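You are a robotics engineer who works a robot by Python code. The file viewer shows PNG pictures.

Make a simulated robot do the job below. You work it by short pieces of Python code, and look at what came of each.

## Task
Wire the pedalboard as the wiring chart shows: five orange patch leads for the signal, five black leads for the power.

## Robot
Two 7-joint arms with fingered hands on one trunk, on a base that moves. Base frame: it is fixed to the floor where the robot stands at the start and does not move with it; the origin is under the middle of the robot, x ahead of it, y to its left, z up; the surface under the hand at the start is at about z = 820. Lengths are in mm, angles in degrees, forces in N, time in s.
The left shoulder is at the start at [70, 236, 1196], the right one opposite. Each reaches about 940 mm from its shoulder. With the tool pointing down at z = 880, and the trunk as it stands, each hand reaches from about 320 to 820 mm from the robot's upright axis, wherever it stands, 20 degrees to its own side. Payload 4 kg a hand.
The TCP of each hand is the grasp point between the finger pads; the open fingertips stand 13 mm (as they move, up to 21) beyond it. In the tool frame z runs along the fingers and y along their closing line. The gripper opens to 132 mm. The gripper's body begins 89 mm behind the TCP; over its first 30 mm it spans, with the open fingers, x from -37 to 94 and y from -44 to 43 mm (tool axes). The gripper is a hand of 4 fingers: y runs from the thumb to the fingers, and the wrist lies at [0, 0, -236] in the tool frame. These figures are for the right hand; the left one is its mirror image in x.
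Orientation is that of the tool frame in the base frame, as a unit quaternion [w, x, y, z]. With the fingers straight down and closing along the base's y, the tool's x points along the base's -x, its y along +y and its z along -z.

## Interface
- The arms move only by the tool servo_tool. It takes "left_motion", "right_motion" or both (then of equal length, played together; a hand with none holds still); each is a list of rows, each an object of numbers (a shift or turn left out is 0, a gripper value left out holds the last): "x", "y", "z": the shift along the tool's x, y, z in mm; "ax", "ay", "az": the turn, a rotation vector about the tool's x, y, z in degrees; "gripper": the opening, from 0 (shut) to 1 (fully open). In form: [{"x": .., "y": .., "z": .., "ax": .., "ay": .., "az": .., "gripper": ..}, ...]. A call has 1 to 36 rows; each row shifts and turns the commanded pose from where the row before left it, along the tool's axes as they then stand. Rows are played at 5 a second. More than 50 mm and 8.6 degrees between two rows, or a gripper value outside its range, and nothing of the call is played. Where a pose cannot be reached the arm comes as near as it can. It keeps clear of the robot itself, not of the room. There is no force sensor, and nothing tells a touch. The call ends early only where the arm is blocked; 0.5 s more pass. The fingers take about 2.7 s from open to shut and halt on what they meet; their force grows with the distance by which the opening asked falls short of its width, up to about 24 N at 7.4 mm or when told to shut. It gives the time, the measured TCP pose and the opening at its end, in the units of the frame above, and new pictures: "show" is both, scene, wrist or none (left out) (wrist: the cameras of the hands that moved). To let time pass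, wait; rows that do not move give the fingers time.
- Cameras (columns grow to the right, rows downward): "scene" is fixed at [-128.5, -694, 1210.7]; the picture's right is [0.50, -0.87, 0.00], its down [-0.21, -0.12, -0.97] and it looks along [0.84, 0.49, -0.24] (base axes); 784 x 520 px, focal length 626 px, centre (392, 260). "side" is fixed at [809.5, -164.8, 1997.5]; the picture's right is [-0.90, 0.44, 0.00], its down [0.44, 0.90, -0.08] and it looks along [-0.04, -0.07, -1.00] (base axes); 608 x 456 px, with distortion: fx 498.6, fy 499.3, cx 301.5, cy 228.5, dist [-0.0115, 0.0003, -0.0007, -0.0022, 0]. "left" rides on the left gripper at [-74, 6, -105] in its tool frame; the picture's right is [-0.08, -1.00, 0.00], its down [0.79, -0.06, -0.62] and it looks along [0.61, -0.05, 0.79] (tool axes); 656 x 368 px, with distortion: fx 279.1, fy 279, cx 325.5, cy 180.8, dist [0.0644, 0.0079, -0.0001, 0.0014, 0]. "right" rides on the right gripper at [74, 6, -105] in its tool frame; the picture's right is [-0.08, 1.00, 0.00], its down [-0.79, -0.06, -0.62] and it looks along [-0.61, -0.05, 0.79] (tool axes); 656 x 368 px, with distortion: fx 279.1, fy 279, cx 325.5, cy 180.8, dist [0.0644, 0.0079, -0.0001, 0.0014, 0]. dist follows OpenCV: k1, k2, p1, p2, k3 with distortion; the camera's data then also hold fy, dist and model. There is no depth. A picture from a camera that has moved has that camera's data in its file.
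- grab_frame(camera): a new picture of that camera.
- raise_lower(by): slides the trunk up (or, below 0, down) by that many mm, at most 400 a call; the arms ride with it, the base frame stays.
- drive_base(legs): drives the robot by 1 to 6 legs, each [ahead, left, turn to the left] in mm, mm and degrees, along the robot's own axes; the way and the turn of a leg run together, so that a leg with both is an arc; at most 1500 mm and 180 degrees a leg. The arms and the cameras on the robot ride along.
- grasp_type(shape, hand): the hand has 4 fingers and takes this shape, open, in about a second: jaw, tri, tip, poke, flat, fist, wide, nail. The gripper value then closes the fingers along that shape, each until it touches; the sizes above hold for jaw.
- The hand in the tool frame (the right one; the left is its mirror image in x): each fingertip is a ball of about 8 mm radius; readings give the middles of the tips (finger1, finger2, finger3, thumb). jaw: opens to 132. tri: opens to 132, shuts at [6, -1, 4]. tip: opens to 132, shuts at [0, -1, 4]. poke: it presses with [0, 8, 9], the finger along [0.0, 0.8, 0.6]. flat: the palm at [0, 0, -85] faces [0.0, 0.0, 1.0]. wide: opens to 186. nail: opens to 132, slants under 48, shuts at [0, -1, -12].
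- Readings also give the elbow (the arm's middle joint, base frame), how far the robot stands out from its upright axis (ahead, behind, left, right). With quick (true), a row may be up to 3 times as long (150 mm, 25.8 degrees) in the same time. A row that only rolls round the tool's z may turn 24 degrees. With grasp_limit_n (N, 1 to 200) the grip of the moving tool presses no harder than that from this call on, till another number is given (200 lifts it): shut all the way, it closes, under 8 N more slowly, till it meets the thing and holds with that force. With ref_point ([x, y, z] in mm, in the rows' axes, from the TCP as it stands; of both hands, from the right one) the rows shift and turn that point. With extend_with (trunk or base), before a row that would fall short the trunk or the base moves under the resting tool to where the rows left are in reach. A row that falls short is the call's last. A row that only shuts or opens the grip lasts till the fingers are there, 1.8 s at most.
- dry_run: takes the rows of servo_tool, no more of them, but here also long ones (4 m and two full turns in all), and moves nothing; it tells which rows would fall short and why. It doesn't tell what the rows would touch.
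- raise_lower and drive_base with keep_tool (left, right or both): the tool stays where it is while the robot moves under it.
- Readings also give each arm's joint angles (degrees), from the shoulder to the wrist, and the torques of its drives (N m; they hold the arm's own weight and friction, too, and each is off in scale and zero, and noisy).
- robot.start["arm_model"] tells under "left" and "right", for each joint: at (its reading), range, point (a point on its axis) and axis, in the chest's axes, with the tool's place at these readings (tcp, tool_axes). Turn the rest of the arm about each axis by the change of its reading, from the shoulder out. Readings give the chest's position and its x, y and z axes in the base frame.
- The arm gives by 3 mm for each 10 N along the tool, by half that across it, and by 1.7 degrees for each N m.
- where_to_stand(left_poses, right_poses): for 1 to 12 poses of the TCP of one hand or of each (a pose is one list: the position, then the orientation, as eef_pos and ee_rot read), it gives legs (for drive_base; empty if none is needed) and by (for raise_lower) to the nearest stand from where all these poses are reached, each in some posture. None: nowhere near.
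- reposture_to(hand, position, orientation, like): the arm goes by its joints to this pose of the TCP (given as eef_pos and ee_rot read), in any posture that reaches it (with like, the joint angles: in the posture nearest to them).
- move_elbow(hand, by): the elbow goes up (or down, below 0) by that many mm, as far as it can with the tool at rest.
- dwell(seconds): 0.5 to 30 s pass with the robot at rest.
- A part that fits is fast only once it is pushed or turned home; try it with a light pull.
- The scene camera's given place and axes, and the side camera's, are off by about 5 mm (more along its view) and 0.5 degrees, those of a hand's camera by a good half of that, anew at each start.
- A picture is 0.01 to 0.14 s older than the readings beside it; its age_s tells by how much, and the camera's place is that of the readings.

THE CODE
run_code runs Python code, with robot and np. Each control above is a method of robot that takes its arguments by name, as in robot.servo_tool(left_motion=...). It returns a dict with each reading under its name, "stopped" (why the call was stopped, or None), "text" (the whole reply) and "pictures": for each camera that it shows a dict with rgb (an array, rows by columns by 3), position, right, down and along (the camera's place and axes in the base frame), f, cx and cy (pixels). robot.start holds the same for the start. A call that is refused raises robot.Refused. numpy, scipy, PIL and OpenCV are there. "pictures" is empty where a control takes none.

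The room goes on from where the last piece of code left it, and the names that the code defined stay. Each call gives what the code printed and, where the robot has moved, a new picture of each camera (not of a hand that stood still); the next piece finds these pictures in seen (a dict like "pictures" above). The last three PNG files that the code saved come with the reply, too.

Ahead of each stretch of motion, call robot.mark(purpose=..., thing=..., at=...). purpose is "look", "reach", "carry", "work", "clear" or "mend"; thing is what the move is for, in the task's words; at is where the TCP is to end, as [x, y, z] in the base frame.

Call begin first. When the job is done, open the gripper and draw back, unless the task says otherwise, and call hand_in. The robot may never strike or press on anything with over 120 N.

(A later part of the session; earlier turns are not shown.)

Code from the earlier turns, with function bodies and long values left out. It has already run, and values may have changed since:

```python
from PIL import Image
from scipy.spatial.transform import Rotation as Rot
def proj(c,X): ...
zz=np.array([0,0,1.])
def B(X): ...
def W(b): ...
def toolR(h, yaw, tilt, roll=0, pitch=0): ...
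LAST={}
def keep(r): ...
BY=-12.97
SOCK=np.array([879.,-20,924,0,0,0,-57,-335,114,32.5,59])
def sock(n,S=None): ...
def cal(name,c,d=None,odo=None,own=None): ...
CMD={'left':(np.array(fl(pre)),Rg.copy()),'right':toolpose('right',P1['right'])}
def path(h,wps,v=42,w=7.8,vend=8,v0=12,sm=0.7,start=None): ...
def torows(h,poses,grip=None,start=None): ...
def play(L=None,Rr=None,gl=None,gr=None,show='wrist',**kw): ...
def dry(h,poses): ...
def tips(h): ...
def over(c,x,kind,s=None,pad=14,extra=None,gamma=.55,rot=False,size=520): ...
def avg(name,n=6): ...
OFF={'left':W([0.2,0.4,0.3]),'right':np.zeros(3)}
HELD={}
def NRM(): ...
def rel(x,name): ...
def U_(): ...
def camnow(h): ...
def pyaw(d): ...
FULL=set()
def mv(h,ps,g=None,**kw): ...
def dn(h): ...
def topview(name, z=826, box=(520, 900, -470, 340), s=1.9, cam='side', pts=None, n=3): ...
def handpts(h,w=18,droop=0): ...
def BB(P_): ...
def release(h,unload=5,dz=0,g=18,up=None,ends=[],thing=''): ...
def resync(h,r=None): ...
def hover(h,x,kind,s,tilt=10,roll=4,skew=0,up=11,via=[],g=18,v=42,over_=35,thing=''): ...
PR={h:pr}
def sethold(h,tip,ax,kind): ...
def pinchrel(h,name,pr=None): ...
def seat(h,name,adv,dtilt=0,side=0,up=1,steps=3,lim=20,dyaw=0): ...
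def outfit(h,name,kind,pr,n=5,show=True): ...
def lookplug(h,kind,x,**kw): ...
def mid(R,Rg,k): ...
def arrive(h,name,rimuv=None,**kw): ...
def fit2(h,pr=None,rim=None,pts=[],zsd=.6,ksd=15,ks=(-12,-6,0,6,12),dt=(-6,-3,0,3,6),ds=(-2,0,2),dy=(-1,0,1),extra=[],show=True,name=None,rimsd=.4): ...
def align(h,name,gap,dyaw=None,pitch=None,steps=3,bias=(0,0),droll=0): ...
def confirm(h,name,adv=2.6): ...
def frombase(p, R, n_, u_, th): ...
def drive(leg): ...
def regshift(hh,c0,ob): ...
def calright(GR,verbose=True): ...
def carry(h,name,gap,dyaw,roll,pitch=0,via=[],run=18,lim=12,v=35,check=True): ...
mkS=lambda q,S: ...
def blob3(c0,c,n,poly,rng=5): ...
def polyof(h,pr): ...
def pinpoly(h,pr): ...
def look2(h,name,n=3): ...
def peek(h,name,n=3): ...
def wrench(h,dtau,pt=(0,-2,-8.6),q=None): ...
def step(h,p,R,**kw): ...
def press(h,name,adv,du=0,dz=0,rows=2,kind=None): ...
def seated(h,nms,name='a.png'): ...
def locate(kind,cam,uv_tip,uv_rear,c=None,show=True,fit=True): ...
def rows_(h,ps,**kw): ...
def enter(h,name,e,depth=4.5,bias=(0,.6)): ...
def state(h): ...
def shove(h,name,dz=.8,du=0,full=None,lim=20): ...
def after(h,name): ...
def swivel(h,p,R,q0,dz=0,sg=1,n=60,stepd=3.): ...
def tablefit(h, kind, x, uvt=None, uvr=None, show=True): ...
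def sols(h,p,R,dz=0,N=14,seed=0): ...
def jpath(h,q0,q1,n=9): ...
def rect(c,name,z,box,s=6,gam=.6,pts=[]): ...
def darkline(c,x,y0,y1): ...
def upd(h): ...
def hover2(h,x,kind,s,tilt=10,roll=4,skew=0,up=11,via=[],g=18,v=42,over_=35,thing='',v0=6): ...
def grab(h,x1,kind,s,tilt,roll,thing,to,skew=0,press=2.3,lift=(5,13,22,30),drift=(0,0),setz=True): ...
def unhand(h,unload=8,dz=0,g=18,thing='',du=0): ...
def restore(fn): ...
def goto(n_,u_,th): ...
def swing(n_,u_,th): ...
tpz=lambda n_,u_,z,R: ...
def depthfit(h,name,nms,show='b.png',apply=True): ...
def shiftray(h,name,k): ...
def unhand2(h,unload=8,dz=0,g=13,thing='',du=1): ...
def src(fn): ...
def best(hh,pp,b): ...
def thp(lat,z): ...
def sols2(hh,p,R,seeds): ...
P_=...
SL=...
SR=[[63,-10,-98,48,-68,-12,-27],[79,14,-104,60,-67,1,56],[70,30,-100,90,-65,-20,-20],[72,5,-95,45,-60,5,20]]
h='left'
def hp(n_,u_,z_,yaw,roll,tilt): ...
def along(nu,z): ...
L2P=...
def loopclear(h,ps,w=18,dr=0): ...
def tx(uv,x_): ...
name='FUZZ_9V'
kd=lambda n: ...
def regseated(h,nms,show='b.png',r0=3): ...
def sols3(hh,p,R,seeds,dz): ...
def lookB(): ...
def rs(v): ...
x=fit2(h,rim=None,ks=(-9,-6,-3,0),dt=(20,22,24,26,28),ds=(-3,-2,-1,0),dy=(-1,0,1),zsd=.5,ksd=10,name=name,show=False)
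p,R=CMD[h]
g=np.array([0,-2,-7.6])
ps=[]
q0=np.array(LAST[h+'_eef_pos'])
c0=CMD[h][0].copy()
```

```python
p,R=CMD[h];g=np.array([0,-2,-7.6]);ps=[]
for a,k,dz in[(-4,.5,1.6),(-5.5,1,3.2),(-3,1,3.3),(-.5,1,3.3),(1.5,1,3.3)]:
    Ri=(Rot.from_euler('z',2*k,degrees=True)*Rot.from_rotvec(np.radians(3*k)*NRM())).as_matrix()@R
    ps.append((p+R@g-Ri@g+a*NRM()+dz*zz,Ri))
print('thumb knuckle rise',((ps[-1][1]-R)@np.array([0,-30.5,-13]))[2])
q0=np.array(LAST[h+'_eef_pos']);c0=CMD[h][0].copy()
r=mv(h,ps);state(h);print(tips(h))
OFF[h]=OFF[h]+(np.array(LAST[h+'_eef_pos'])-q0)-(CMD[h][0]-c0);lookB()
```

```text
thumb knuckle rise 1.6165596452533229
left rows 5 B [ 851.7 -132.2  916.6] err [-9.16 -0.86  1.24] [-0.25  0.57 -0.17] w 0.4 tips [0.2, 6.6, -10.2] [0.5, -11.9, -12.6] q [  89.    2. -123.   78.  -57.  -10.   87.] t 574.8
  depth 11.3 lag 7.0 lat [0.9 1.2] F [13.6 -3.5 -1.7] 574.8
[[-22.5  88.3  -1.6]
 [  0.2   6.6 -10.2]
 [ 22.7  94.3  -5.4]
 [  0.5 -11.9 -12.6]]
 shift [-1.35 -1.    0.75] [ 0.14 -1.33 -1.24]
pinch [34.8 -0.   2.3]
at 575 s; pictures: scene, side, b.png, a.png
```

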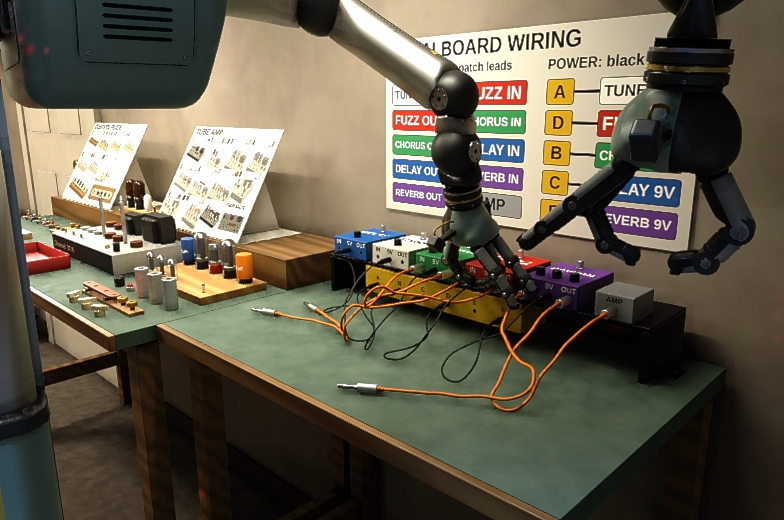

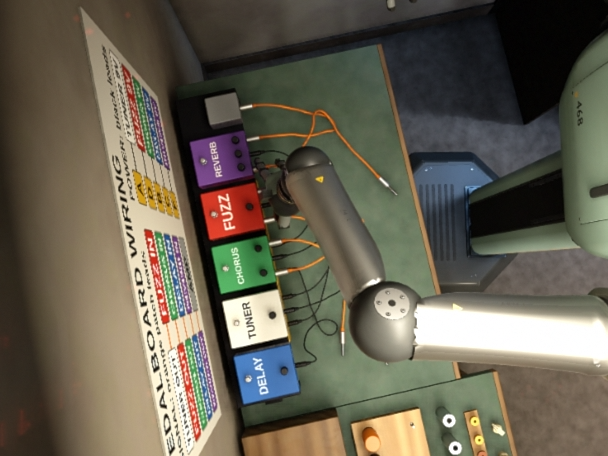

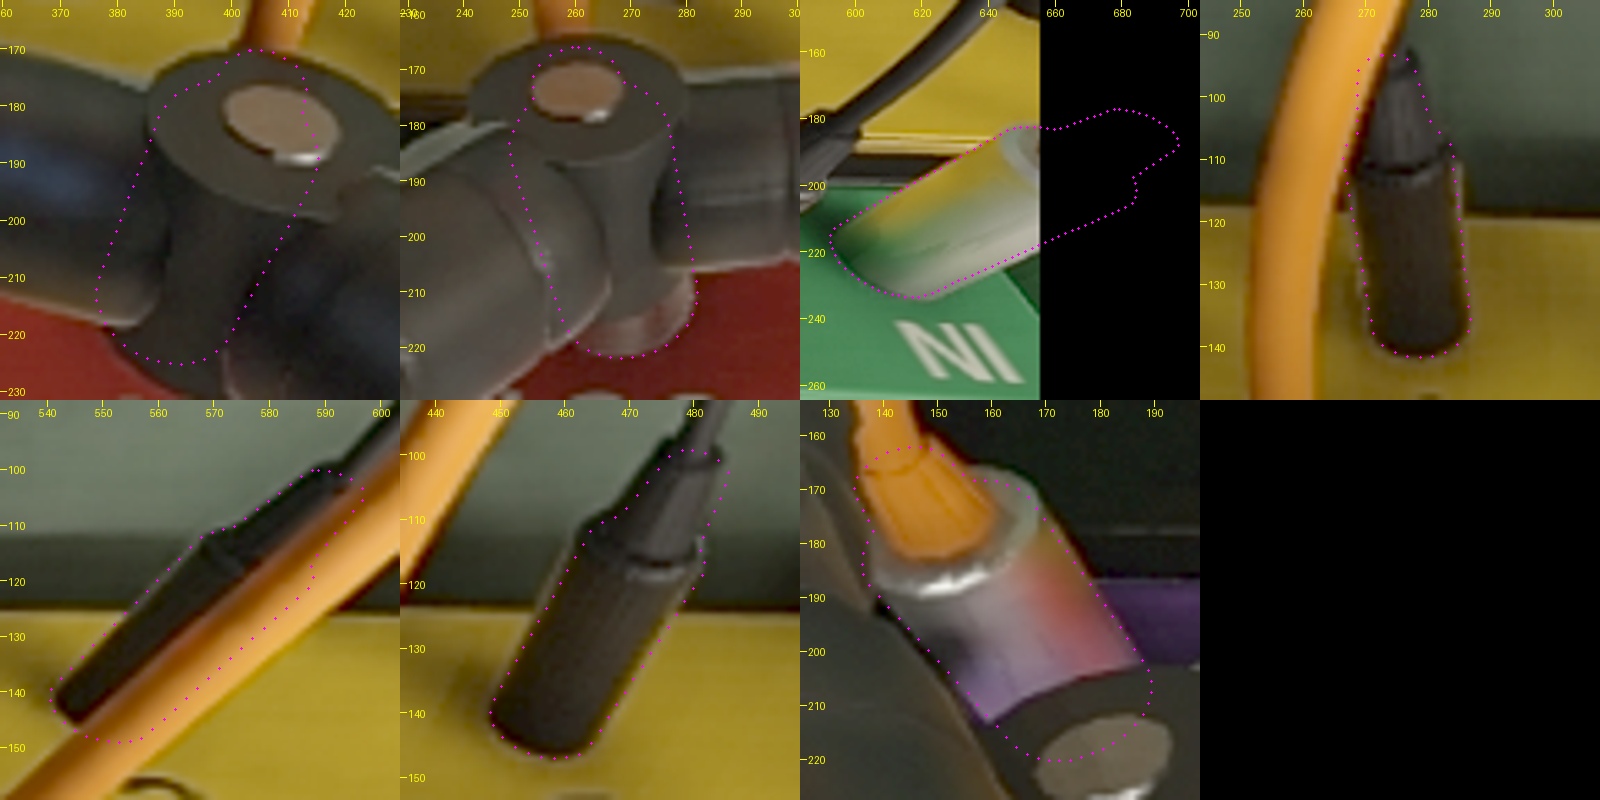

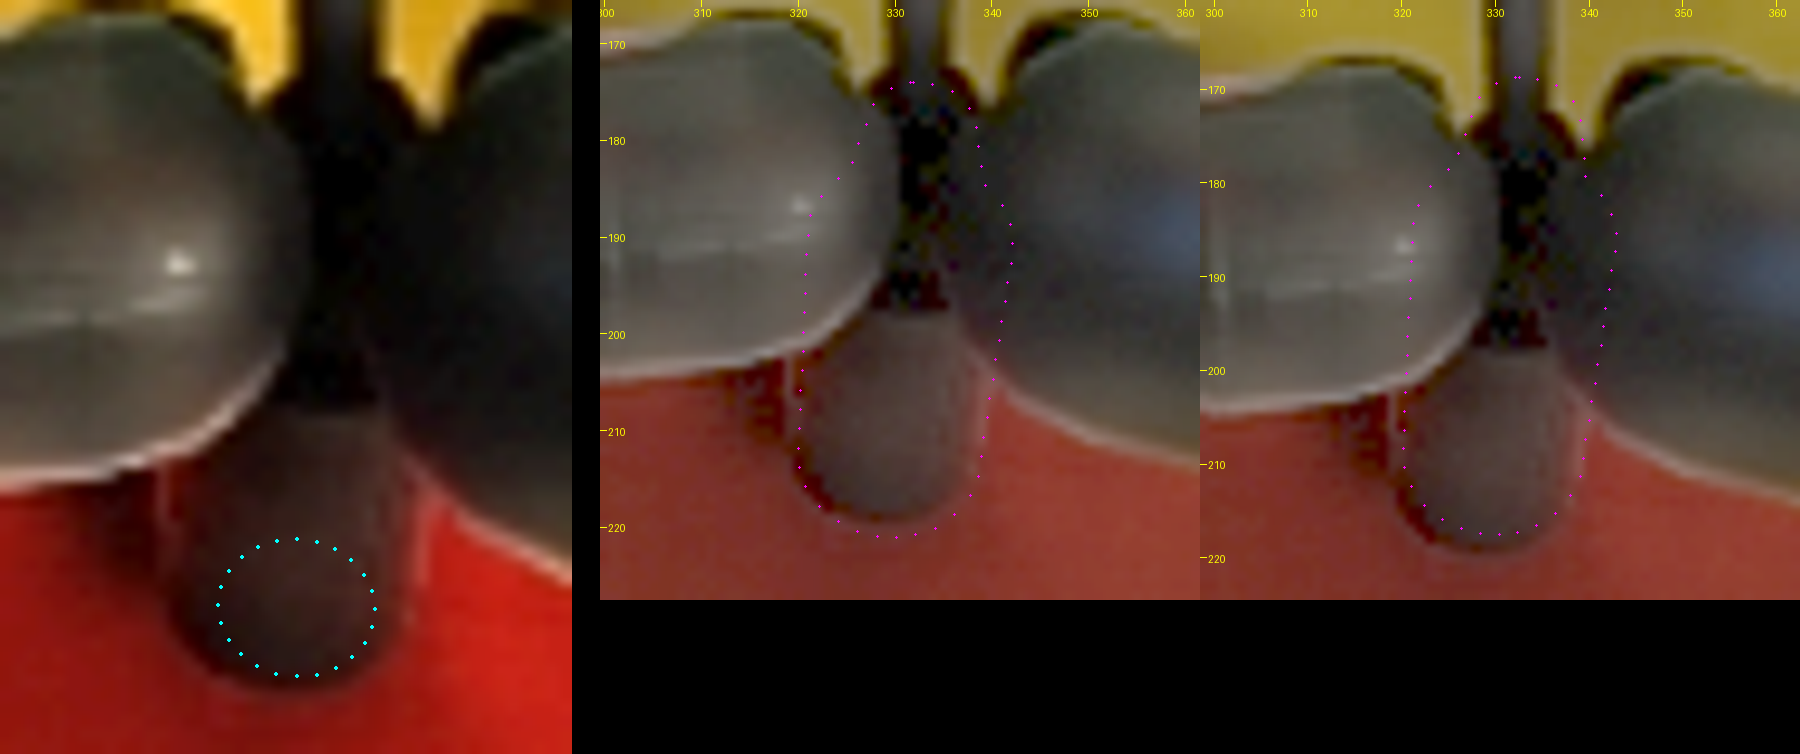

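```python
p,R=CMD[h]
ps=[(p+1.0*zz+.5*NRM(),R),(p+1.2*zz+2*NRM(),R),(p+1.2*zz+3.5*NRM(),R)]
q0=np.array(LAST[h+'_eef_pos']);c0=CMD[h][0].copy()
r=mv(h,ps);state(h);print(tips(h))
OFF[h]=OFF[h]-(CMD[h][0]-c0)+1.2*NRM()+.8*zz;lookB()
```

```text
left rows 3 B [ 853.7 -132.   918.1] err [-10.62  -0.59   1.5 ] [-0.06  0.66 -0.19] w 0.0 tips [-0.2, 8.5, -10.8] [-0.6, -11.2, -12.0] q [  89.    2. -123.   77.  -57.  -10.   86.] t 575.7
  depth 12.8 lag 9.0 lat [2.7 3. ] F [16.3 -2.7  0.4] 575.7
[[-22.5  88.3  -1.6]
 [ -0.2   8.5 -10.8]
 [ 22.7  94.3  -5.4]
 [ -0.6 -11.2 -12. ]]
 shift [1.   1.   0.75] [1.16 1.02 0.49]
pinch [32.5  1.   3.6]
at 576 s; pictures: scene, side, b.png, a.png
```

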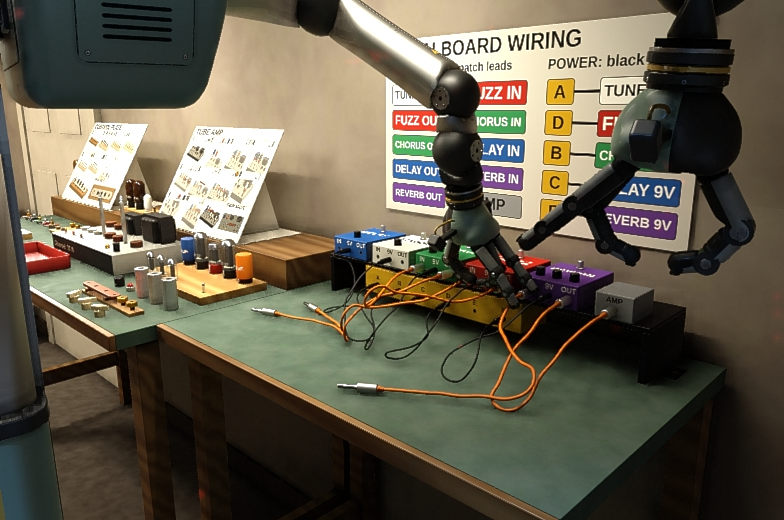

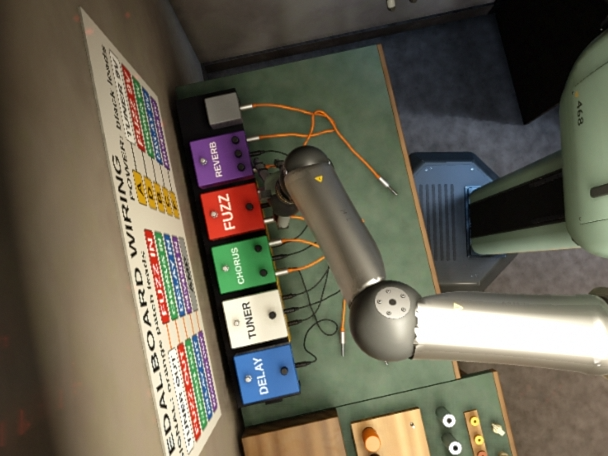

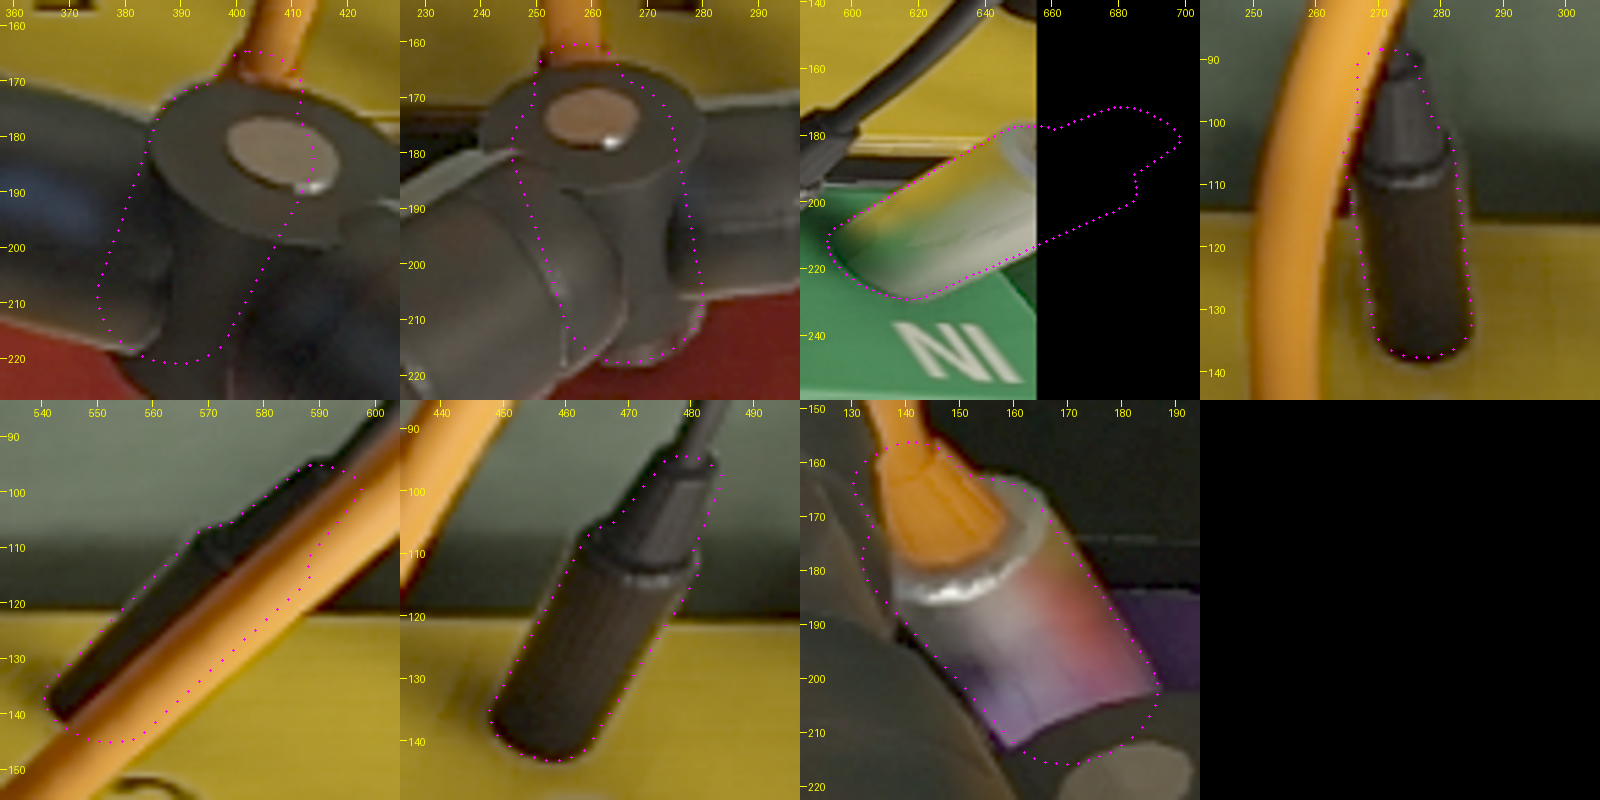

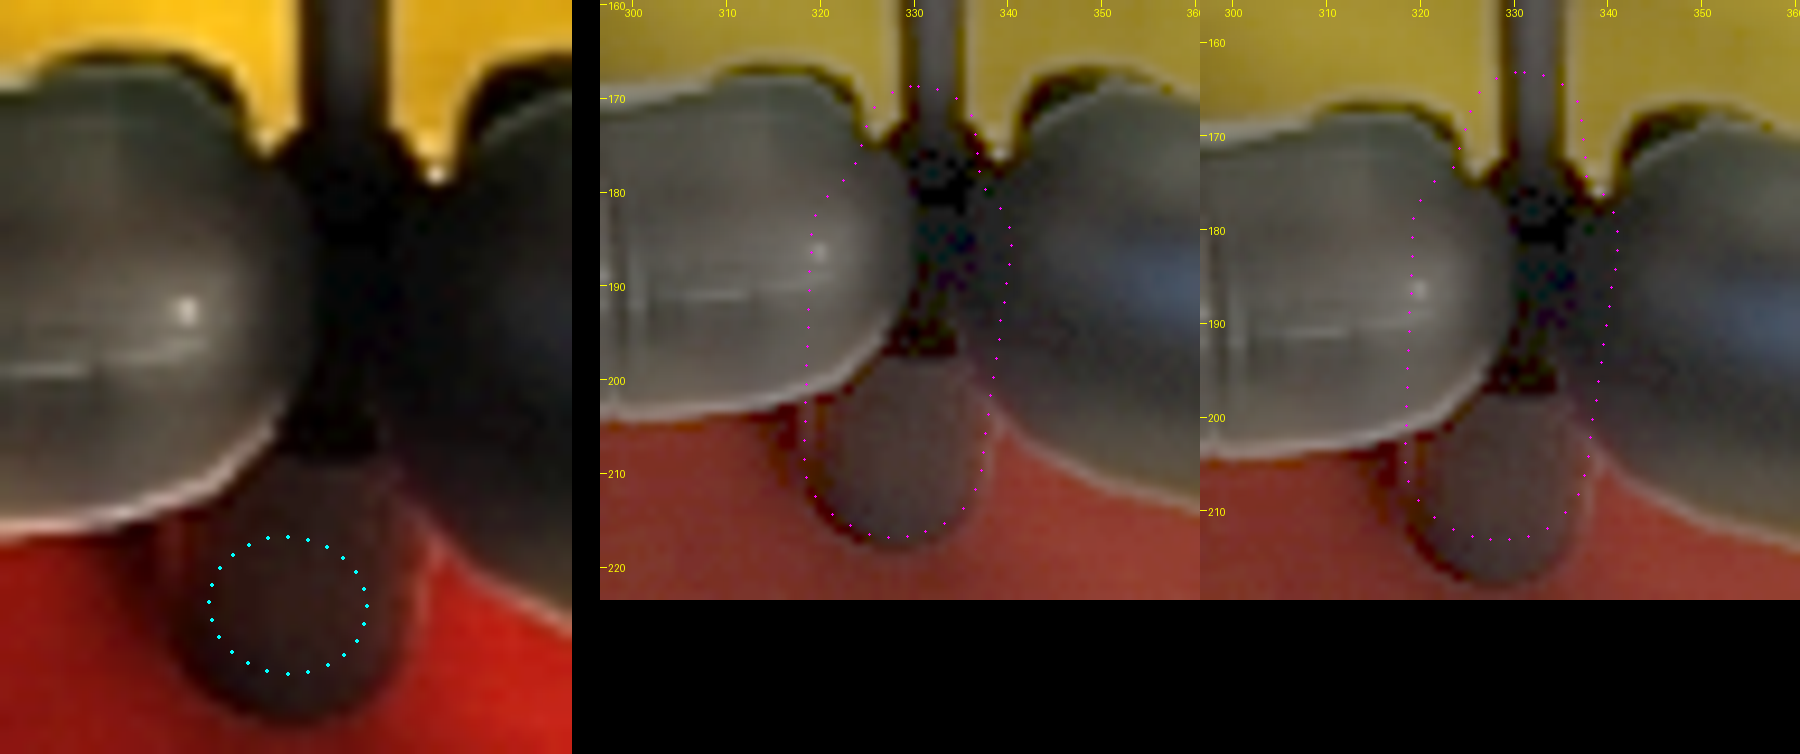

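```python
p,R=CMD[h]
ps=[(p-.6*zz+1.2*NRM()-.6*U_(),R),(p-.8*zz+2.6*NRM()-.9*U_(),R)]
c0=CMD[h][0].copy()
r=mv(h,ps);state(h);print(tips(h))
OFF[h]=OFF[h]-(CMD[h][0]-c0)+.5*NRM()-.5*zz-.5*U_();lookB()
```

```text
left rows 2 B [ 853.7 -132.2  918. ] err [-13.17   0.17   2.17] [ 0.01  0.73 -0.25] w 0.2 tips [-0.2, 8.5, -10.8] [-0.3, -12.5, -11.9] q [  89.    2. -123.   76.  -57.   -9.   86.] t 576.4
  depth 13.0 lag 11.4 lat [2.5 2.9] F [23.  -5.1 -3. ] 576.4
[[-22.5  88.3  -1.6]
 [ -0.2   8.5 -10.8]
 [ 22.7  94.3  -5.4]
 [ -0.3 -12.5 -11.9]]
 shift [ 0.35  0.35 -0.75] [-0.47  0.33  0.68]
pinch [32.5  0.8  3.8]
at 576 s; pictures: scene, side, b.png, a.png
```

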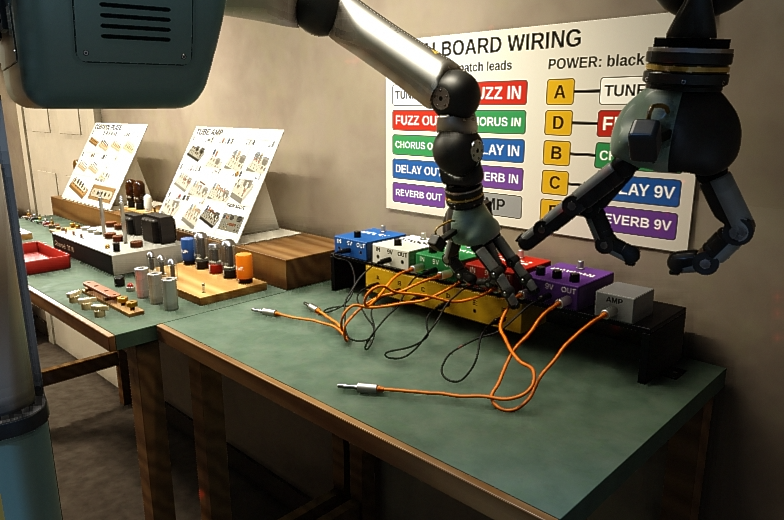

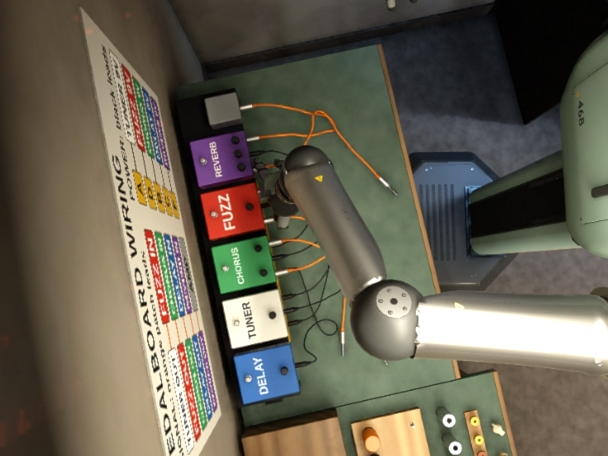

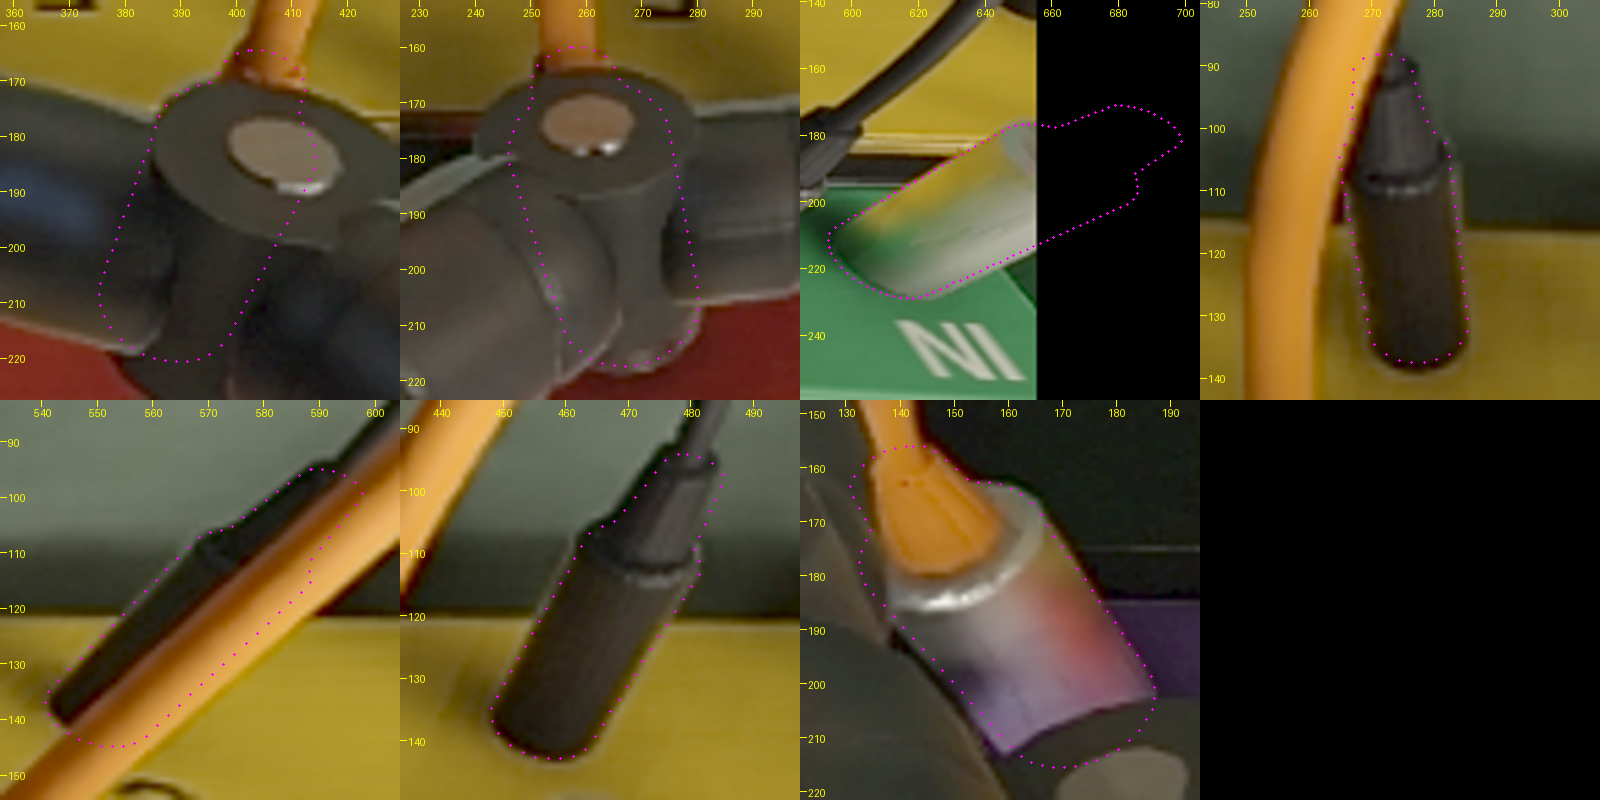

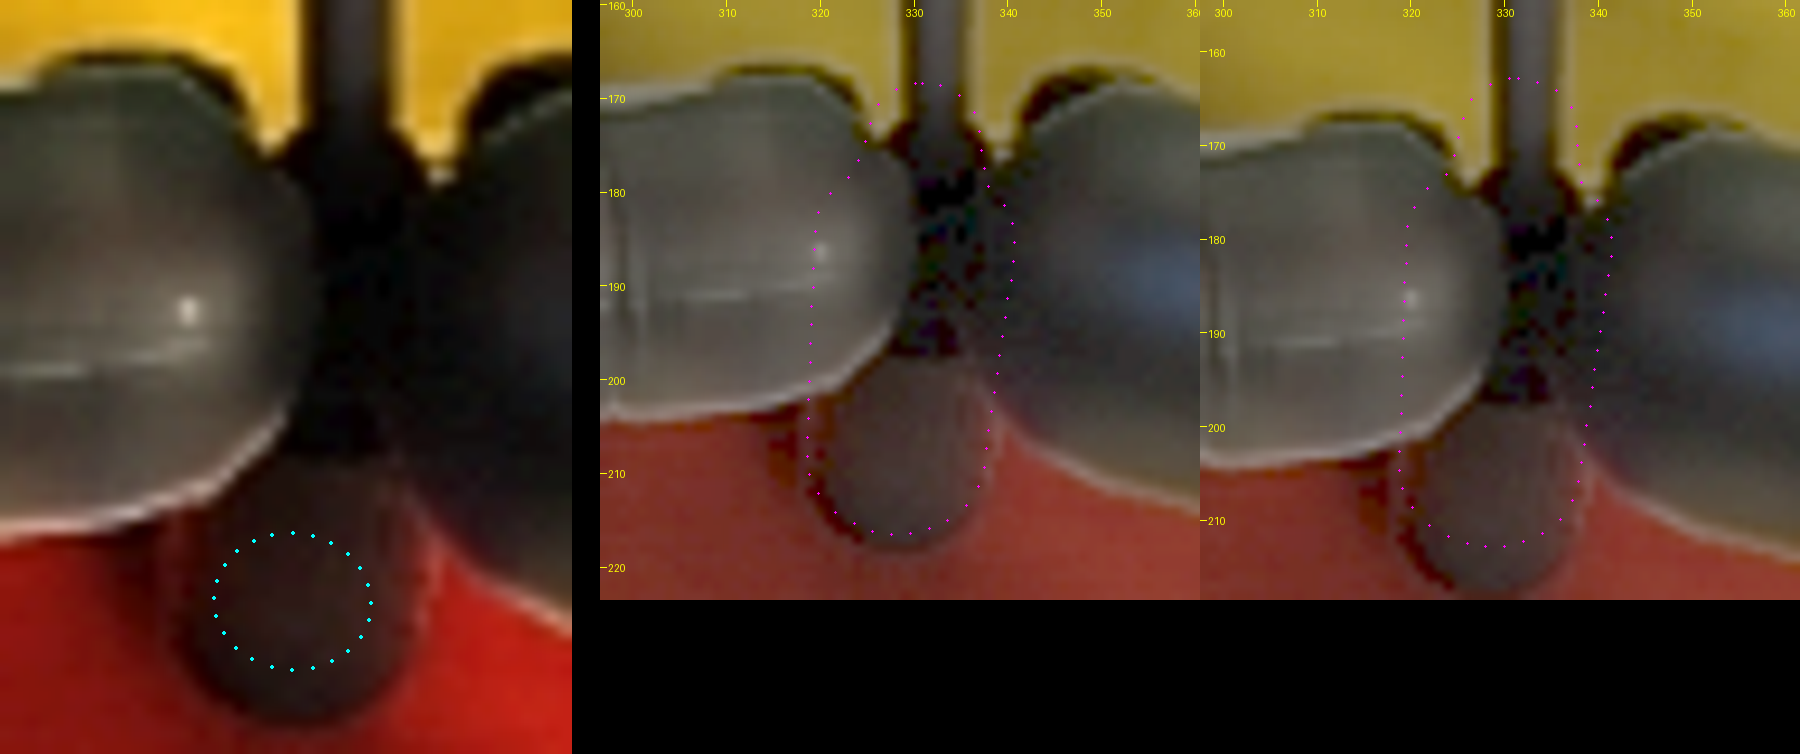

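```python
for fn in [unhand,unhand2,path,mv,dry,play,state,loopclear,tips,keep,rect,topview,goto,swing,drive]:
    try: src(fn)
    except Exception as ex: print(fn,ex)
print(h,name,FULL)
state(h)
```

```text
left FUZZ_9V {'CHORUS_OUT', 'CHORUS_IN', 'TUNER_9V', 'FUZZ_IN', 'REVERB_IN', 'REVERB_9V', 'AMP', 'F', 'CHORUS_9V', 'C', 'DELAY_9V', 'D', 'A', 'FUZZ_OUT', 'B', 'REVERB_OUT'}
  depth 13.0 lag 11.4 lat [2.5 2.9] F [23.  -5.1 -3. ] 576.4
at 576 s; pictures: none, as the robot has not moved
```

```python
print(B(CMD[h][0]).round(1),B(np.array(LAST['left_eef_pos'])).round(1),B(OFF[h]).round(1),LAST['left_gripper_width'],tips(h))
print('tool axes in B',[B(CMD[h][1][:,k]).round(2) for k in range(3)])
print('dn',B(dn(h)).round(2))
cd=cal('side',avg('side',4))
rect(cd,'a.png',922,(700,920,-330,60),s=3.6)
Image.fromarray(avg('left',3)['rgb']).resize((1312,736)).save('b.png')
Image.fromarray(avg('scene',3)['rgb']).resize((1568,1040)).save('c.png')
print(L2P)
```

```text
[ 866.9 -132.3  915.8] [ 854.  -131.8  918.7] [-14.3   0.9   2.5] 0.2 [[-22.5  88.3  -1.6]
 [ -0.2   8.5 -10.8]
 [ 22.7  94.3  -5.4]
 [ -0.3 -12.5 -11.9]]
tool axes in B [array([ 0.96, -0.05,  0.27]), array([-0.05, -1.  , -0.01]), array([ 0.27, -0.  , -0.96])]
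dn [-0. -0. -1.]
[[ 820. -160.  917.]
 [ 783. -136.  914.]
 [ 756. -112.  923.]
 [ 730.  -89.  936.]
 [ 703.  -68.  940.]
 [ 683.  -57.  940.]
 [ 675.  -48.  928.]
 [ 681.  -38.  907.]
 [ 699.  -27.  902.]
 [ 727.  -14.  900.]]
at 576 s; pictures: a.png, b.png, c.png
```

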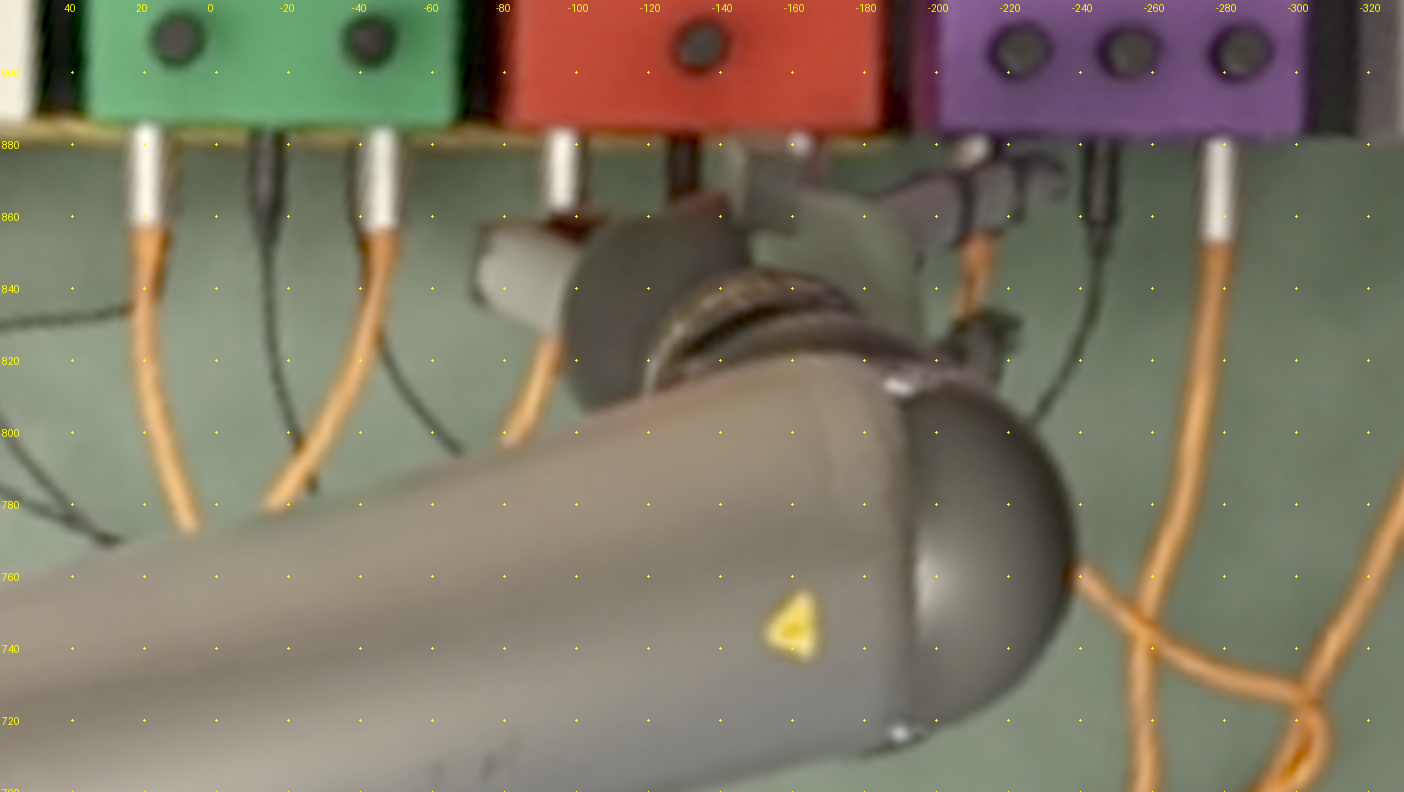

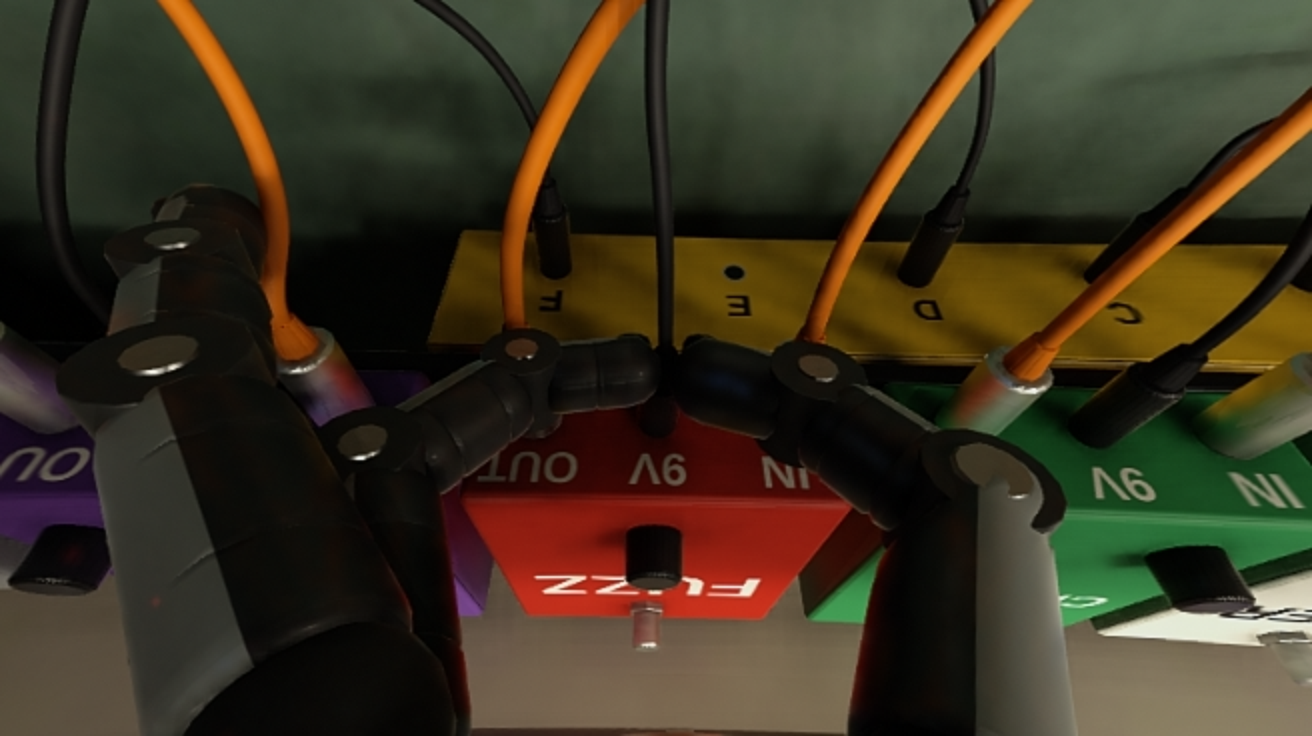

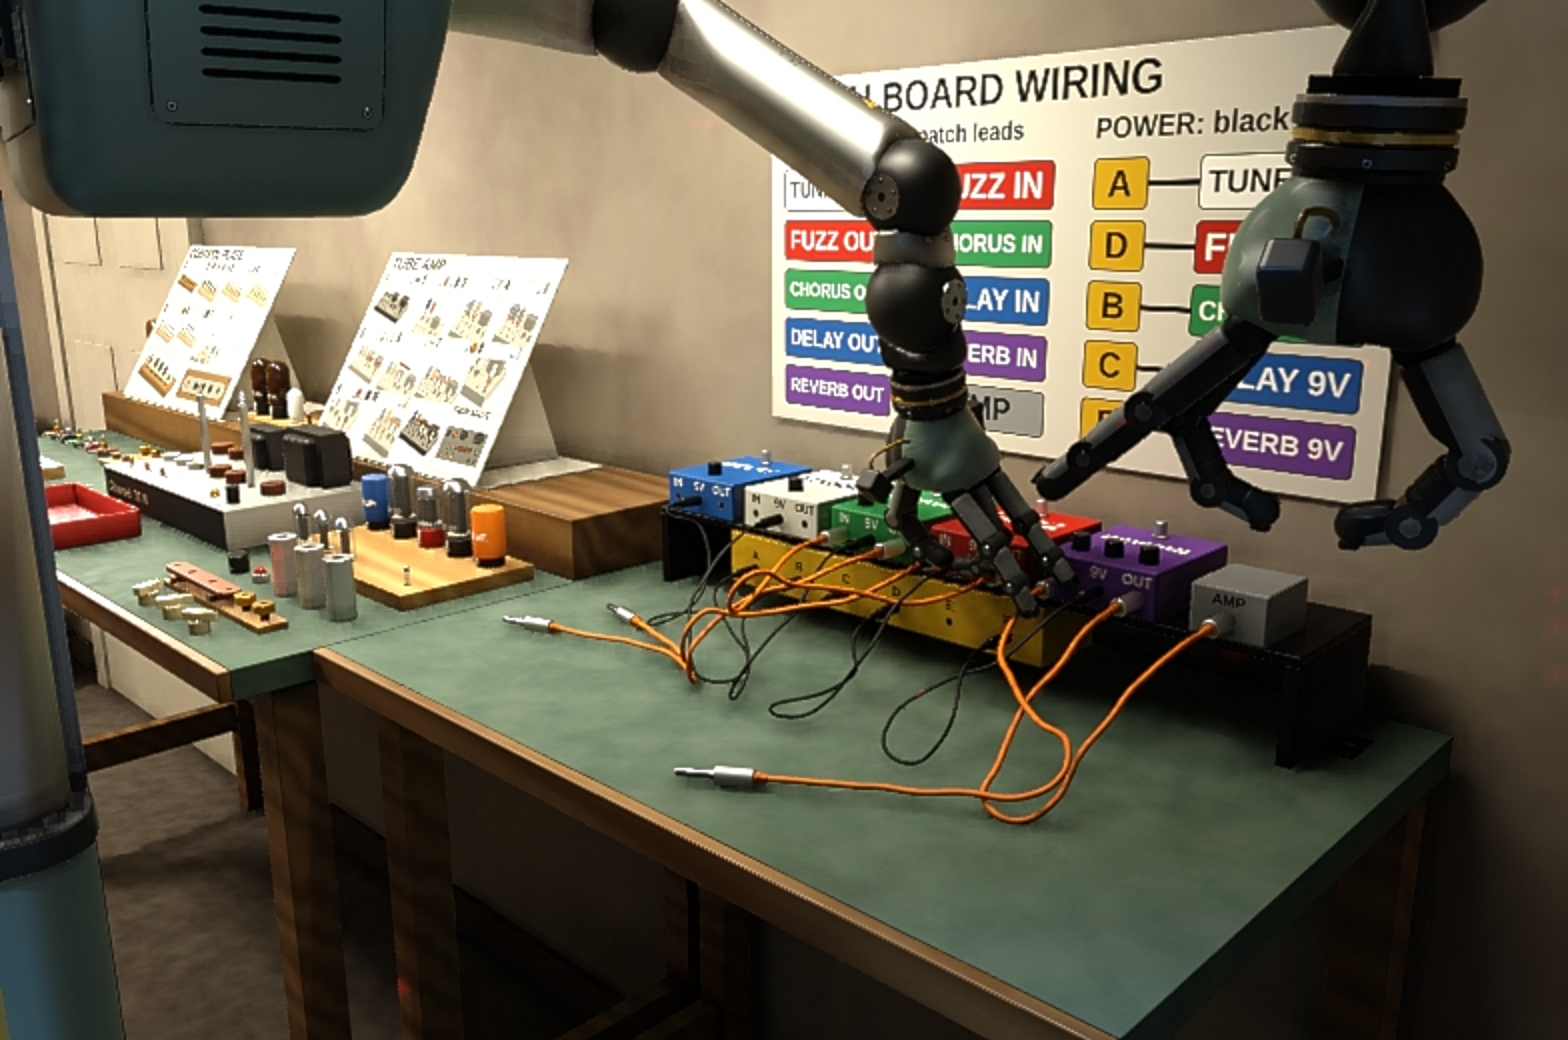

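```python
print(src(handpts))
pa=np.array(LAST['left_eef_pos']);R=CMD[h][1]
print('tips now B',np.array([B(pa+R@t) for t in tips(h)]).round(1))
for dr in(0,1):
    P__,r_,tg=handpts(h,11,dr)
    X=np.array([B(pa+R@p) for p in P__])
    for t in sorted(set(tg)):
        m=[i for i in range(len(tg)) if tg[i]==t];i=min(m,key=lambda i:X[i,2]);print(dr,t,P__[i].round(1),X[i].round(1),r_[i])
print(np.array(LAST['right_fingertips']))
```

```text
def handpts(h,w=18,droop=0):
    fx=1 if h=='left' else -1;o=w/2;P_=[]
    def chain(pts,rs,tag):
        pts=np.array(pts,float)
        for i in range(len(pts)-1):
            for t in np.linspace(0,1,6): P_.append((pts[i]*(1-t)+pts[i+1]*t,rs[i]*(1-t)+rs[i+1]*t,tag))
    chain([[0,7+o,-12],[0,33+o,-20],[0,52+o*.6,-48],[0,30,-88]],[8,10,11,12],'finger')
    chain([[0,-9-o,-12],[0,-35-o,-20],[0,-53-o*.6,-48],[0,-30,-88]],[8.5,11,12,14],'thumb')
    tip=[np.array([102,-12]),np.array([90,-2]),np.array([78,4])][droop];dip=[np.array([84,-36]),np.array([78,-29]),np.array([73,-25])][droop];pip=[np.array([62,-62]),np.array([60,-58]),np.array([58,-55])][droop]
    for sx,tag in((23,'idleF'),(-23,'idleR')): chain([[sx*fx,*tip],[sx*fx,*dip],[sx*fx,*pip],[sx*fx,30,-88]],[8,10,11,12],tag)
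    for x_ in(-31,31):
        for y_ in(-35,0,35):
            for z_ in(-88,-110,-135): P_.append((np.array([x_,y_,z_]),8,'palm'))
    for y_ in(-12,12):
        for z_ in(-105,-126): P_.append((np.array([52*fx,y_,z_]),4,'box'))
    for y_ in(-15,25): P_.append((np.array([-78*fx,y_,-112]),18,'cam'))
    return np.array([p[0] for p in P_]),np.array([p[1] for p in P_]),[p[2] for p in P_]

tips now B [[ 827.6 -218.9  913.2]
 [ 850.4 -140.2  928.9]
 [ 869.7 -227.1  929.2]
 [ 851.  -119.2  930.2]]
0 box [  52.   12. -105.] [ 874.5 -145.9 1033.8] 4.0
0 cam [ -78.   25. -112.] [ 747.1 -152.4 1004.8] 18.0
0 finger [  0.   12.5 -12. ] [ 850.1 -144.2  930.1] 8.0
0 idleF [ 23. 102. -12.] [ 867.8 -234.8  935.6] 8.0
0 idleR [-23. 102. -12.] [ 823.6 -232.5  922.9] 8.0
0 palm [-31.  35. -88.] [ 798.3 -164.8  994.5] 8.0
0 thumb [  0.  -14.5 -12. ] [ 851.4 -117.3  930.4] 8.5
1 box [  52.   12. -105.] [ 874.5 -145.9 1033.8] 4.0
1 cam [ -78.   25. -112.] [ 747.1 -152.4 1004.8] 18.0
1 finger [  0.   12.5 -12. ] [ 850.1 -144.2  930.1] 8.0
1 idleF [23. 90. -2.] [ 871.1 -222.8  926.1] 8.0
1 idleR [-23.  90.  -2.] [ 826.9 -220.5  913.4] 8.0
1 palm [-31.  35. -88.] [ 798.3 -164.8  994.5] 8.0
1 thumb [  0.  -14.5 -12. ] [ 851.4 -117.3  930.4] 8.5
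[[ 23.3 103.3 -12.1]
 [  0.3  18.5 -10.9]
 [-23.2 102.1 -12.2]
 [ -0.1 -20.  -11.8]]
at 576 s; pictures: none, as the robot has not moved
```

```python
p,R=CMD[h];p1=p-11*NRM()+2*zz
pk,Rk=frombase(W(np.array([570,440,1080.])),toolR('left',BY+70,4,4),260,0,10)
print(B(pk).round())
ps=path(h,[(p1+45*zz-5*NRM(),R),(W(np.array([815,-110,1030.])),mid(R,Rk,.12)),(pk,Rk)],start=(p1,R),v0=7,v=45)
print(len(ps),loopclear(h,ps[:10],11))
dry(h,[(p1,R)]+ps)
print(sols2('left',pk,Rk,SL),np.round(LAST['left_joint angles']),np.round(LAST['right_joint angles']))
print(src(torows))
```

```text
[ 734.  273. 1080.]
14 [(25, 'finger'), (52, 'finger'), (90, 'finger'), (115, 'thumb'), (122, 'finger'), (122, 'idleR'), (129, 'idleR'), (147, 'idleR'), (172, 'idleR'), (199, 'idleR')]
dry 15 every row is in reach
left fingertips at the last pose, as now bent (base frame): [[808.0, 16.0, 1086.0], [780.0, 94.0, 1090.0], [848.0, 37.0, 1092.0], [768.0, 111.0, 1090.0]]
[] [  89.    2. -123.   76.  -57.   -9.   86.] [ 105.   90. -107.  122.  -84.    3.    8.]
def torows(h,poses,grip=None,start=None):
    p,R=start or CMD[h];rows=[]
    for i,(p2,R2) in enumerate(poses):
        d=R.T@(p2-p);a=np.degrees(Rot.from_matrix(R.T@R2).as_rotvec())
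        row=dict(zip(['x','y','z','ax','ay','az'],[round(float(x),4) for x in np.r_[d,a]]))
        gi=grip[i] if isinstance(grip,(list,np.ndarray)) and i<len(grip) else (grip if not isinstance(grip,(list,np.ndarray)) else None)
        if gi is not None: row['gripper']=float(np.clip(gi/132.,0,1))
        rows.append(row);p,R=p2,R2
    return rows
at 576 s; pictures: scene, side
```

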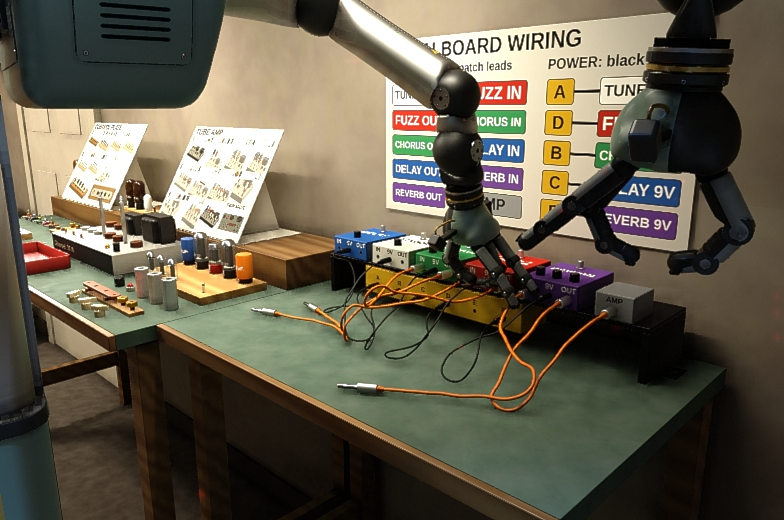

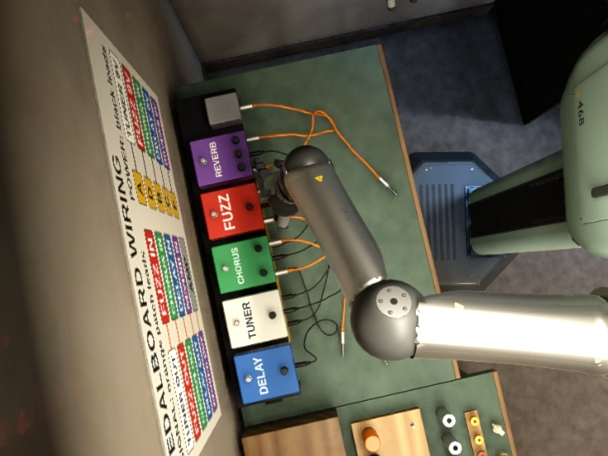

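```python
qL=np.array(LAST['left_joint angles']);qR=np.array(LAST['right_joint angles'])
for n_,u_,z_,yw in[(570,440,1080,70),(570,440,1020,70),(600,460,1020,60),(600,460,1000,60),(560,480,1000,70),(560,500,980,70),(620,500,1040,50)]:
    pk,Rk=frombase(W(np.array([n_,u_,z_*1.])),toolR('left',BY+yw,4,4),260,0,10)
    print(n_,u_,z_,yw,B(pk).round(),sols2('left',pk,Rk,[qL]+SL))
for k,v in P_.items():
    print(k,type(v),len(v))
    try:
        hh=v[0];print(hh,B(v[1]).round(),sols2(hh,*frombase(v[1],v[2],260,0,10),SL if hh=='left' else SR))
    except Exception as ex: print(ex)
swing(260,0,10)
```

```text
570 440 1080 70 [ 734.  273. 1080.] []
570 440 1020 70 [ 734.  273. 1020.] [([84, 80, -97, 127, -78, -13, 106], 6)]
600 460 1020 60 [ 770.  280. 1020.] [([85, 78, -98, 119, -76, -11, 91], 8)]
600 460 1000 60 [ 770.  280. 1000.] [([80, 77, -95, 118, -74, -13, 89], 10)]
560 480 1000 70 [ 740.  314. 1000.] [([71, 84, -87, 122, -74, -14, 96], 10)]
560 500 980 70 [748. 332. 980.] [([65, 85, -85, 118, -70, -15, 91], 14)]
620 500 1040 50 [ 803.  310. 1040.] [([90, 78, -98, 112, -77, -6, 73], 7)]
L2 pick <class 'tuple'> 2
setting an array element with a sequence. The requested array has an inhomogeneous shape after 2 dimensions. The detected shape was (2, 3) + inhomogeneous part.
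CH_IN <class 'tuple'> 2
setting an array element with a sequence. The requested array has an inhomogeneous shape after 2 dimensions. The detected shape was (2, 3) + inhomogeneous part.
O4 pick <class 'tuple'> 2
setting an array element with a sequence. The requested array has an inhomogeneous shape after 2 dimensions. The detected shape was (2, 3) + inhomogeneous part.
TU_OUT <class 'tuple'> 2
setting an array element with a sequence. The requested array has an inhomogeneous shape after 2 dimensions. The detected shape was (2, 3) + inhomogeneous part.
O5 pickL <class 'tuple'> 2
setting an array element with a sequence. The requested array has an inhomogeneous shape after 2 dimensions. The detected shape was (2, 3) + inhomogeneous part.
DE_IN L <class 'tuple'> 2
setting an array element with a sequence. The requested array has an inhomogeneous shape after 2 dimensions. The detected shape was (2, 3) + inhomogeneous part.
O5 pickR <class 'tuple'> 2
setting an array element with a sequence. The requested array has an inhomogeneous shape after 2 dimensions. The detected shape was (2, 3) + inhomogeneous part.
DE_IN R <class 'tuple'> 2
setting an array element with a sequence. The requested array has an inhomogeneous shape after 2 dimensions. The detected shape was (2, 3) + inhomogeneous part.
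L4 pick <class 'tuple'> 2
setting an array element with a sequence. The requested array has an inhomogeneous shape after 2 dimensions. The detected shape was (2, 3) + inhomogeneous part.
DE_OUT <class 'tuple'> 2
setting an array element with a sequence. The requested array has an inhomogeneous shape after 2 dimensions. The detected shape was (2, 3) + inhomogeneous part.
left_eef_pos [834. 110. 919.]
right_eef_pos [ 699. -367. 1074.]
left_elbow [ 633.  288. 1373.]
right_elbow [ 461. -556. 1396.]
at 576 s; pictures: none, as the robot has not moved
```

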